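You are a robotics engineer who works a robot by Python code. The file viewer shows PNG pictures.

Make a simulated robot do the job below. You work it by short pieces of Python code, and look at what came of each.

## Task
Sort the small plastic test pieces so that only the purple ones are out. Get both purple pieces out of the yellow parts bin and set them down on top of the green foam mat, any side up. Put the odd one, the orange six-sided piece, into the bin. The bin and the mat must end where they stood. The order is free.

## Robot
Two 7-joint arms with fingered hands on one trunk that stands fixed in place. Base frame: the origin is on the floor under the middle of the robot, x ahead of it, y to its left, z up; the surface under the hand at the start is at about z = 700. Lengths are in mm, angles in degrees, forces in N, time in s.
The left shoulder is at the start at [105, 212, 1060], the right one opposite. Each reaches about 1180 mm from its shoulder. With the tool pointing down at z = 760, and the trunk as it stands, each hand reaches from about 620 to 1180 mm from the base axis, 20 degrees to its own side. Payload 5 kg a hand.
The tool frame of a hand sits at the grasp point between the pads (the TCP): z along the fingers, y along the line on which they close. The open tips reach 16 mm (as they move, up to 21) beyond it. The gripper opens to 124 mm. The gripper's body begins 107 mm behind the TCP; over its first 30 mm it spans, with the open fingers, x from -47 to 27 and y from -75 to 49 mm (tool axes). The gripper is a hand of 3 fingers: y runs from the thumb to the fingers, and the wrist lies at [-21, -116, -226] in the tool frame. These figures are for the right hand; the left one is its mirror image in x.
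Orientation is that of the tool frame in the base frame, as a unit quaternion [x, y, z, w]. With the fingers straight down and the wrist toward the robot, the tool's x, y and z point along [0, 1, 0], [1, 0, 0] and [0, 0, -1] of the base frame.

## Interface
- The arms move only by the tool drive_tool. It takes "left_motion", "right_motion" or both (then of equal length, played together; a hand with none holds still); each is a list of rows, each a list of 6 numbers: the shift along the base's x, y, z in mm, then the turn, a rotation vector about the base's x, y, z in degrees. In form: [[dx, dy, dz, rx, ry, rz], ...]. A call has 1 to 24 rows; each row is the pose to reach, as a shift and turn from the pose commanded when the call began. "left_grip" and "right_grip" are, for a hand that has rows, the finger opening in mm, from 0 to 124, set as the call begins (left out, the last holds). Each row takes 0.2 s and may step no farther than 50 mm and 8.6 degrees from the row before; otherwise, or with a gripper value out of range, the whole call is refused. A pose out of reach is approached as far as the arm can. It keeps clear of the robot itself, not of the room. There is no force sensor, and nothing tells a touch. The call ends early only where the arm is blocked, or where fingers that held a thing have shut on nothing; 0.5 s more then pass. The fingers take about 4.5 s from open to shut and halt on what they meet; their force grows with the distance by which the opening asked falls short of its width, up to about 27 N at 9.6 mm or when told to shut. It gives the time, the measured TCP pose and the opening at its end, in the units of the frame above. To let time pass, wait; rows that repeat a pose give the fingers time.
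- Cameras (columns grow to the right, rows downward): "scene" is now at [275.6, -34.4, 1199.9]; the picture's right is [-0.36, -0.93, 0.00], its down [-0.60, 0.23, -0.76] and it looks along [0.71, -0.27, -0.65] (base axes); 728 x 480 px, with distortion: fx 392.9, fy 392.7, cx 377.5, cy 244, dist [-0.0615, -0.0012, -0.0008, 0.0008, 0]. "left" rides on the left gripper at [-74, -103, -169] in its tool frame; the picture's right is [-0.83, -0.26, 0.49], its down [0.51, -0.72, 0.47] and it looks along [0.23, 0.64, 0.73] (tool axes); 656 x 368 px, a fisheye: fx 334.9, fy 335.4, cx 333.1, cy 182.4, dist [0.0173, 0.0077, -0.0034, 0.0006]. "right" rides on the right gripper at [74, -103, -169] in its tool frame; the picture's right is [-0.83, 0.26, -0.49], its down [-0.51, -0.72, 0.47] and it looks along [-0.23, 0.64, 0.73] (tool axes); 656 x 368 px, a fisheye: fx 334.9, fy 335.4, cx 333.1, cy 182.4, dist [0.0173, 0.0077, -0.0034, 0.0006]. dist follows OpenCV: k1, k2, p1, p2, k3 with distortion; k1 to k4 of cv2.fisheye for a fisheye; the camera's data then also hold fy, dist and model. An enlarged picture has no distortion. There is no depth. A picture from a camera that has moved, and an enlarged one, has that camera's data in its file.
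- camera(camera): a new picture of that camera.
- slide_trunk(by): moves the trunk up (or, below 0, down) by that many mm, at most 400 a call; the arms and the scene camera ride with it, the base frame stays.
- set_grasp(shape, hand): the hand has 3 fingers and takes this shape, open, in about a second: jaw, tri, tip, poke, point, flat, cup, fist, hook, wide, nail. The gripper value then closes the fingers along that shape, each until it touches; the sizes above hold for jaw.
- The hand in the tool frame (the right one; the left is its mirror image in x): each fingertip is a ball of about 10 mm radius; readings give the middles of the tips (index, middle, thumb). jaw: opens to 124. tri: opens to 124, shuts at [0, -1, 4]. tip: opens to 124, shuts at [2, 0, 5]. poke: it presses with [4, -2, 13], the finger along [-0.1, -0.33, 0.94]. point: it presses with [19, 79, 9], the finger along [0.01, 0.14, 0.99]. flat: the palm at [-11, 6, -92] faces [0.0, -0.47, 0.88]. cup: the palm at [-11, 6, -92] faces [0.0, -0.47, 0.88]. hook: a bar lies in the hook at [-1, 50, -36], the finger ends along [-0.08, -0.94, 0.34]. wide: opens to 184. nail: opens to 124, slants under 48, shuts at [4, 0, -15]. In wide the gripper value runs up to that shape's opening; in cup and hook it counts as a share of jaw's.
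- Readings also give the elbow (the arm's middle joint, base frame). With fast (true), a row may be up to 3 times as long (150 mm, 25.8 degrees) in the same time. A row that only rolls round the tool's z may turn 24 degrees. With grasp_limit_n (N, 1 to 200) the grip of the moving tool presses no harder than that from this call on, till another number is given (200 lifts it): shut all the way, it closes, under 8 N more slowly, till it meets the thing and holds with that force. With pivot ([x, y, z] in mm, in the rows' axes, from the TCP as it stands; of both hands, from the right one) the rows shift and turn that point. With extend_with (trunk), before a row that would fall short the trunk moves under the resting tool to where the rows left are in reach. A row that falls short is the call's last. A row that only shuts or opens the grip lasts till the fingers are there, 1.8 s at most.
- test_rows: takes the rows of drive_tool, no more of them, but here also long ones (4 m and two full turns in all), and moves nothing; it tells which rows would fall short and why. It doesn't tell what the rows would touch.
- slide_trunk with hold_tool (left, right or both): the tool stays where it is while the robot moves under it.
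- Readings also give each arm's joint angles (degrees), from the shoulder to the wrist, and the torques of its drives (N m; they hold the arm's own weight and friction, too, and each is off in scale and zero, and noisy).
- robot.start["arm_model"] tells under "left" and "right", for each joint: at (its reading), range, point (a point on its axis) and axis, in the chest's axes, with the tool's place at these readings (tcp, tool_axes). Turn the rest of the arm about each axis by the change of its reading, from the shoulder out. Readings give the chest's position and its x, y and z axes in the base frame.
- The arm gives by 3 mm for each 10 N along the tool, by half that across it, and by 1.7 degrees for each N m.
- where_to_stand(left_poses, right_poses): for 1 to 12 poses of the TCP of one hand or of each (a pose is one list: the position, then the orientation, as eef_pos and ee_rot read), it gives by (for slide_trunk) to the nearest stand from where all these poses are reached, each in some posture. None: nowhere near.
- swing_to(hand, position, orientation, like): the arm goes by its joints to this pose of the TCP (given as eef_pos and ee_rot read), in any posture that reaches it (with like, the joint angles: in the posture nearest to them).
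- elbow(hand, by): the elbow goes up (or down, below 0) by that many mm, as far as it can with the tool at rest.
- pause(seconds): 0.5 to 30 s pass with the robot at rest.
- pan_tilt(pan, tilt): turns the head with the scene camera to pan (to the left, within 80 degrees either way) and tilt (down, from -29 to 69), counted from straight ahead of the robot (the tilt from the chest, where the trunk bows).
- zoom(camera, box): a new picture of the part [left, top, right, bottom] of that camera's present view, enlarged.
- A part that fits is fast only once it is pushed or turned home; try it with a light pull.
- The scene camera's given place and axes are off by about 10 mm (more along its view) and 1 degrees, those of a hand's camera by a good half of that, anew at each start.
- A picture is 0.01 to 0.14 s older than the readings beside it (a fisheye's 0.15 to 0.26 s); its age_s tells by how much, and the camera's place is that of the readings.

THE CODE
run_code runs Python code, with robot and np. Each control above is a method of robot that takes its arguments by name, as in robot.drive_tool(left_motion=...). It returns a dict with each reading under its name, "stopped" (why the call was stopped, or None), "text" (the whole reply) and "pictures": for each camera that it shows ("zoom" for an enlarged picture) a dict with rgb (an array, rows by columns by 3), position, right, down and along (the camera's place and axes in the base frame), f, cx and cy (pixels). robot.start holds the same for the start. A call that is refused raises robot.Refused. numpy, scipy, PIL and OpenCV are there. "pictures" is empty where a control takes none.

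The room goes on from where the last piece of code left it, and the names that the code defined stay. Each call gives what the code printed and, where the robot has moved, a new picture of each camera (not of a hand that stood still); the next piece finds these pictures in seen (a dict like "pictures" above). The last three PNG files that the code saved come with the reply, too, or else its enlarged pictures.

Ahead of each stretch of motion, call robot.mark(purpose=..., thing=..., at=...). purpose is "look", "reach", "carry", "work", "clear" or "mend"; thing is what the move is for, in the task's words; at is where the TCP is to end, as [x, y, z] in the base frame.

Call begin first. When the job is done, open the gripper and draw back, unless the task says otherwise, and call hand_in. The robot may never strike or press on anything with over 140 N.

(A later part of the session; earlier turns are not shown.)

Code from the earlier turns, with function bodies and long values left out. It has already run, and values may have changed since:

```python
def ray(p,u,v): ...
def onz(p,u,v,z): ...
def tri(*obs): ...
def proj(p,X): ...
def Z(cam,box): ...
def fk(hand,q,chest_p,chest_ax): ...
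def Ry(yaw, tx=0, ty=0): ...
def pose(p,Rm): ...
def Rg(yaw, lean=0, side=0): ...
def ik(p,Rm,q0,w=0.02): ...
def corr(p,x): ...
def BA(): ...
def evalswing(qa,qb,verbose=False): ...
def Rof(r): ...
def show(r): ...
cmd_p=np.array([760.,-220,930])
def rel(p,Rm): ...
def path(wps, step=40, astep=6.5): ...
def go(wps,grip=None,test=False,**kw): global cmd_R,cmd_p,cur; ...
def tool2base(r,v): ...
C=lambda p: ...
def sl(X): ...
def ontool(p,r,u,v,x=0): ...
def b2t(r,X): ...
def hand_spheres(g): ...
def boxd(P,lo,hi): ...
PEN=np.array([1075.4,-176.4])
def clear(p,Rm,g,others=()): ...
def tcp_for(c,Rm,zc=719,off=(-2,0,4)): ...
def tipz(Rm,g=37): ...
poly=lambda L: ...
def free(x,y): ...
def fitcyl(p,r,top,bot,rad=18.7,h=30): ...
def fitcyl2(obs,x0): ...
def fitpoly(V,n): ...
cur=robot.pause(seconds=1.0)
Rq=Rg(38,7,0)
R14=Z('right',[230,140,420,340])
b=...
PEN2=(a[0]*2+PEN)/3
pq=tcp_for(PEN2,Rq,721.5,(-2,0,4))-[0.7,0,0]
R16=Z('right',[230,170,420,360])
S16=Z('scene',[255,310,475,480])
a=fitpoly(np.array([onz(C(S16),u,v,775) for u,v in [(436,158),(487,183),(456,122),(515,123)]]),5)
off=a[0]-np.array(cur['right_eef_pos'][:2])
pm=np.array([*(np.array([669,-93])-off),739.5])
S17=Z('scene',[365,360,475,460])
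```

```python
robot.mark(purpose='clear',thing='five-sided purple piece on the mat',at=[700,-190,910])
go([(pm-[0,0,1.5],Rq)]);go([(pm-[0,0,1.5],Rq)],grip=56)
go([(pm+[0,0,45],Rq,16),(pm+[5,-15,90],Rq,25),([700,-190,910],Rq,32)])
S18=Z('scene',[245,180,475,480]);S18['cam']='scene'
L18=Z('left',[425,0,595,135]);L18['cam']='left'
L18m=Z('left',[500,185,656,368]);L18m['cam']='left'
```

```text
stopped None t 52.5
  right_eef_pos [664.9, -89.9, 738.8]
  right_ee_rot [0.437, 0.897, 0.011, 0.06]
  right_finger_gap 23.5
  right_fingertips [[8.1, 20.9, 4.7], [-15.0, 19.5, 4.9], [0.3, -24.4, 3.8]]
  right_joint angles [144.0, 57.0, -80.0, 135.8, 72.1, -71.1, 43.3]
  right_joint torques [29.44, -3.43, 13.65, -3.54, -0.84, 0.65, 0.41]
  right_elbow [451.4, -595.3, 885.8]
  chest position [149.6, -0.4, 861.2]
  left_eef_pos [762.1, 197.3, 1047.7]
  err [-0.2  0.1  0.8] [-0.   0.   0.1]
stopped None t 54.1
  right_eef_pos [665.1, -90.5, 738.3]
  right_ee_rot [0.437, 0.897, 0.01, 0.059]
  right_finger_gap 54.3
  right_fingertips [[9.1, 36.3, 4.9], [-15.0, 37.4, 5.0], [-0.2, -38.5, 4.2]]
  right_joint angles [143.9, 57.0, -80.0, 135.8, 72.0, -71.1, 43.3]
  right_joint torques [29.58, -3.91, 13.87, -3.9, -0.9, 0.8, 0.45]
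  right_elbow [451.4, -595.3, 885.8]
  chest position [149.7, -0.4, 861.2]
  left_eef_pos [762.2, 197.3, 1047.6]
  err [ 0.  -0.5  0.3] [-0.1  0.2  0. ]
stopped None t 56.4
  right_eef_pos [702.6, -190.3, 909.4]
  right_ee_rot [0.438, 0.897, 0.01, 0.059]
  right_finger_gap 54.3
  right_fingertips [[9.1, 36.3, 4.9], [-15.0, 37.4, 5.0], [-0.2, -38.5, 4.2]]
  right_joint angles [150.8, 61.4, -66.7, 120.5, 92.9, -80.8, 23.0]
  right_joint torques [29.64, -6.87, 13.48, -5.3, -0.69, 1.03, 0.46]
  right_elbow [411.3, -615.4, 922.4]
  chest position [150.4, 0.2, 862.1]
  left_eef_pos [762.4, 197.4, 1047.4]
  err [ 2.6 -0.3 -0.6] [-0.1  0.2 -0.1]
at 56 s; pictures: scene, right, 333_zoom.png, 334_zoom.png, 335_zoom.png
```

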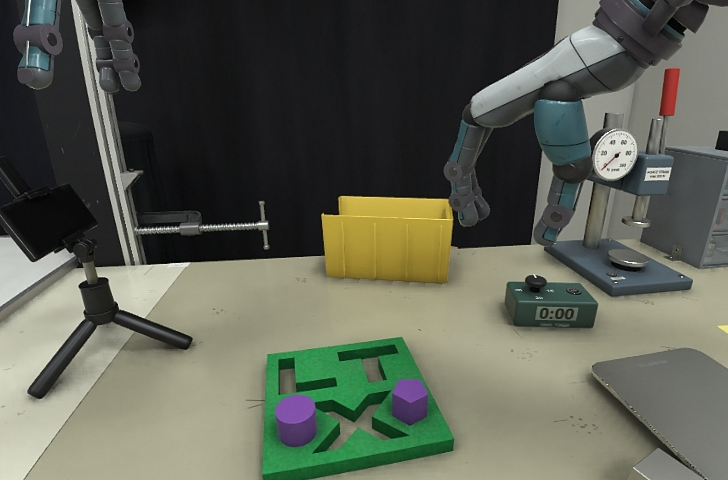

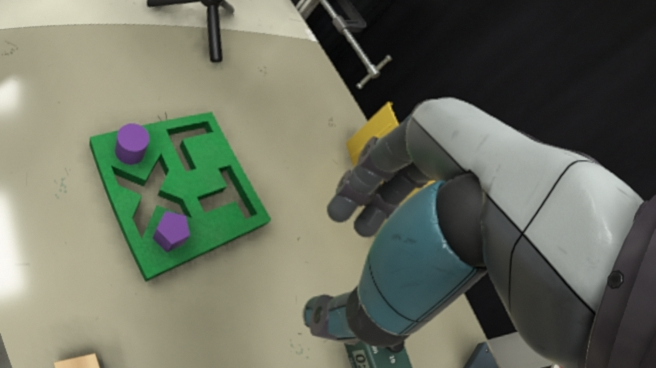

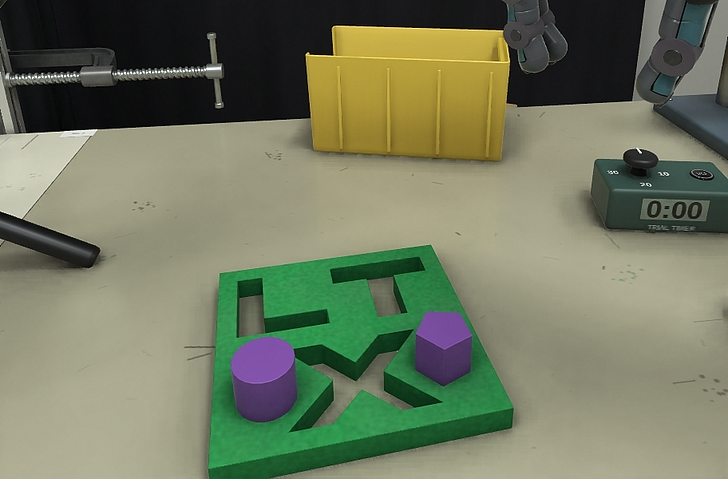

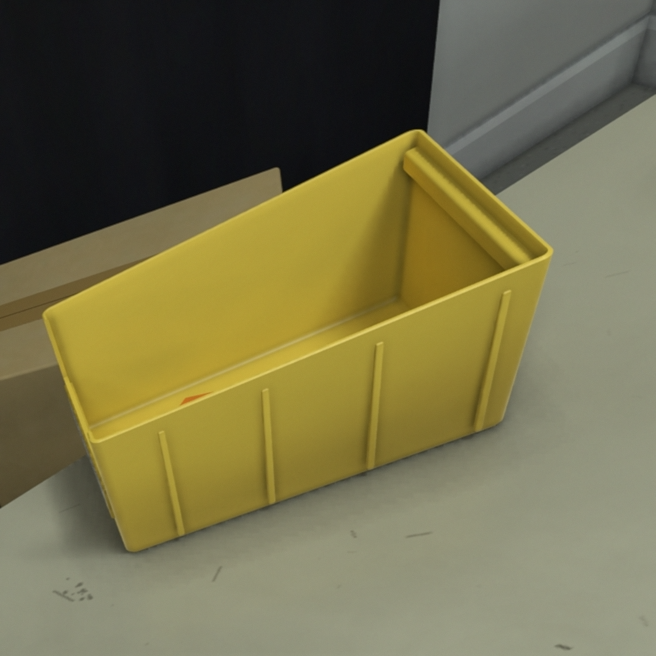

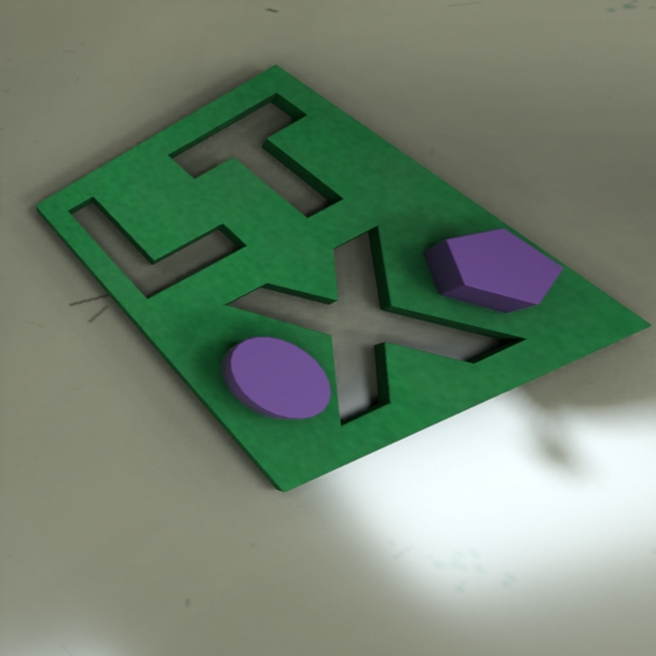

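Request:
hand_in()

```text
Handed in.
```

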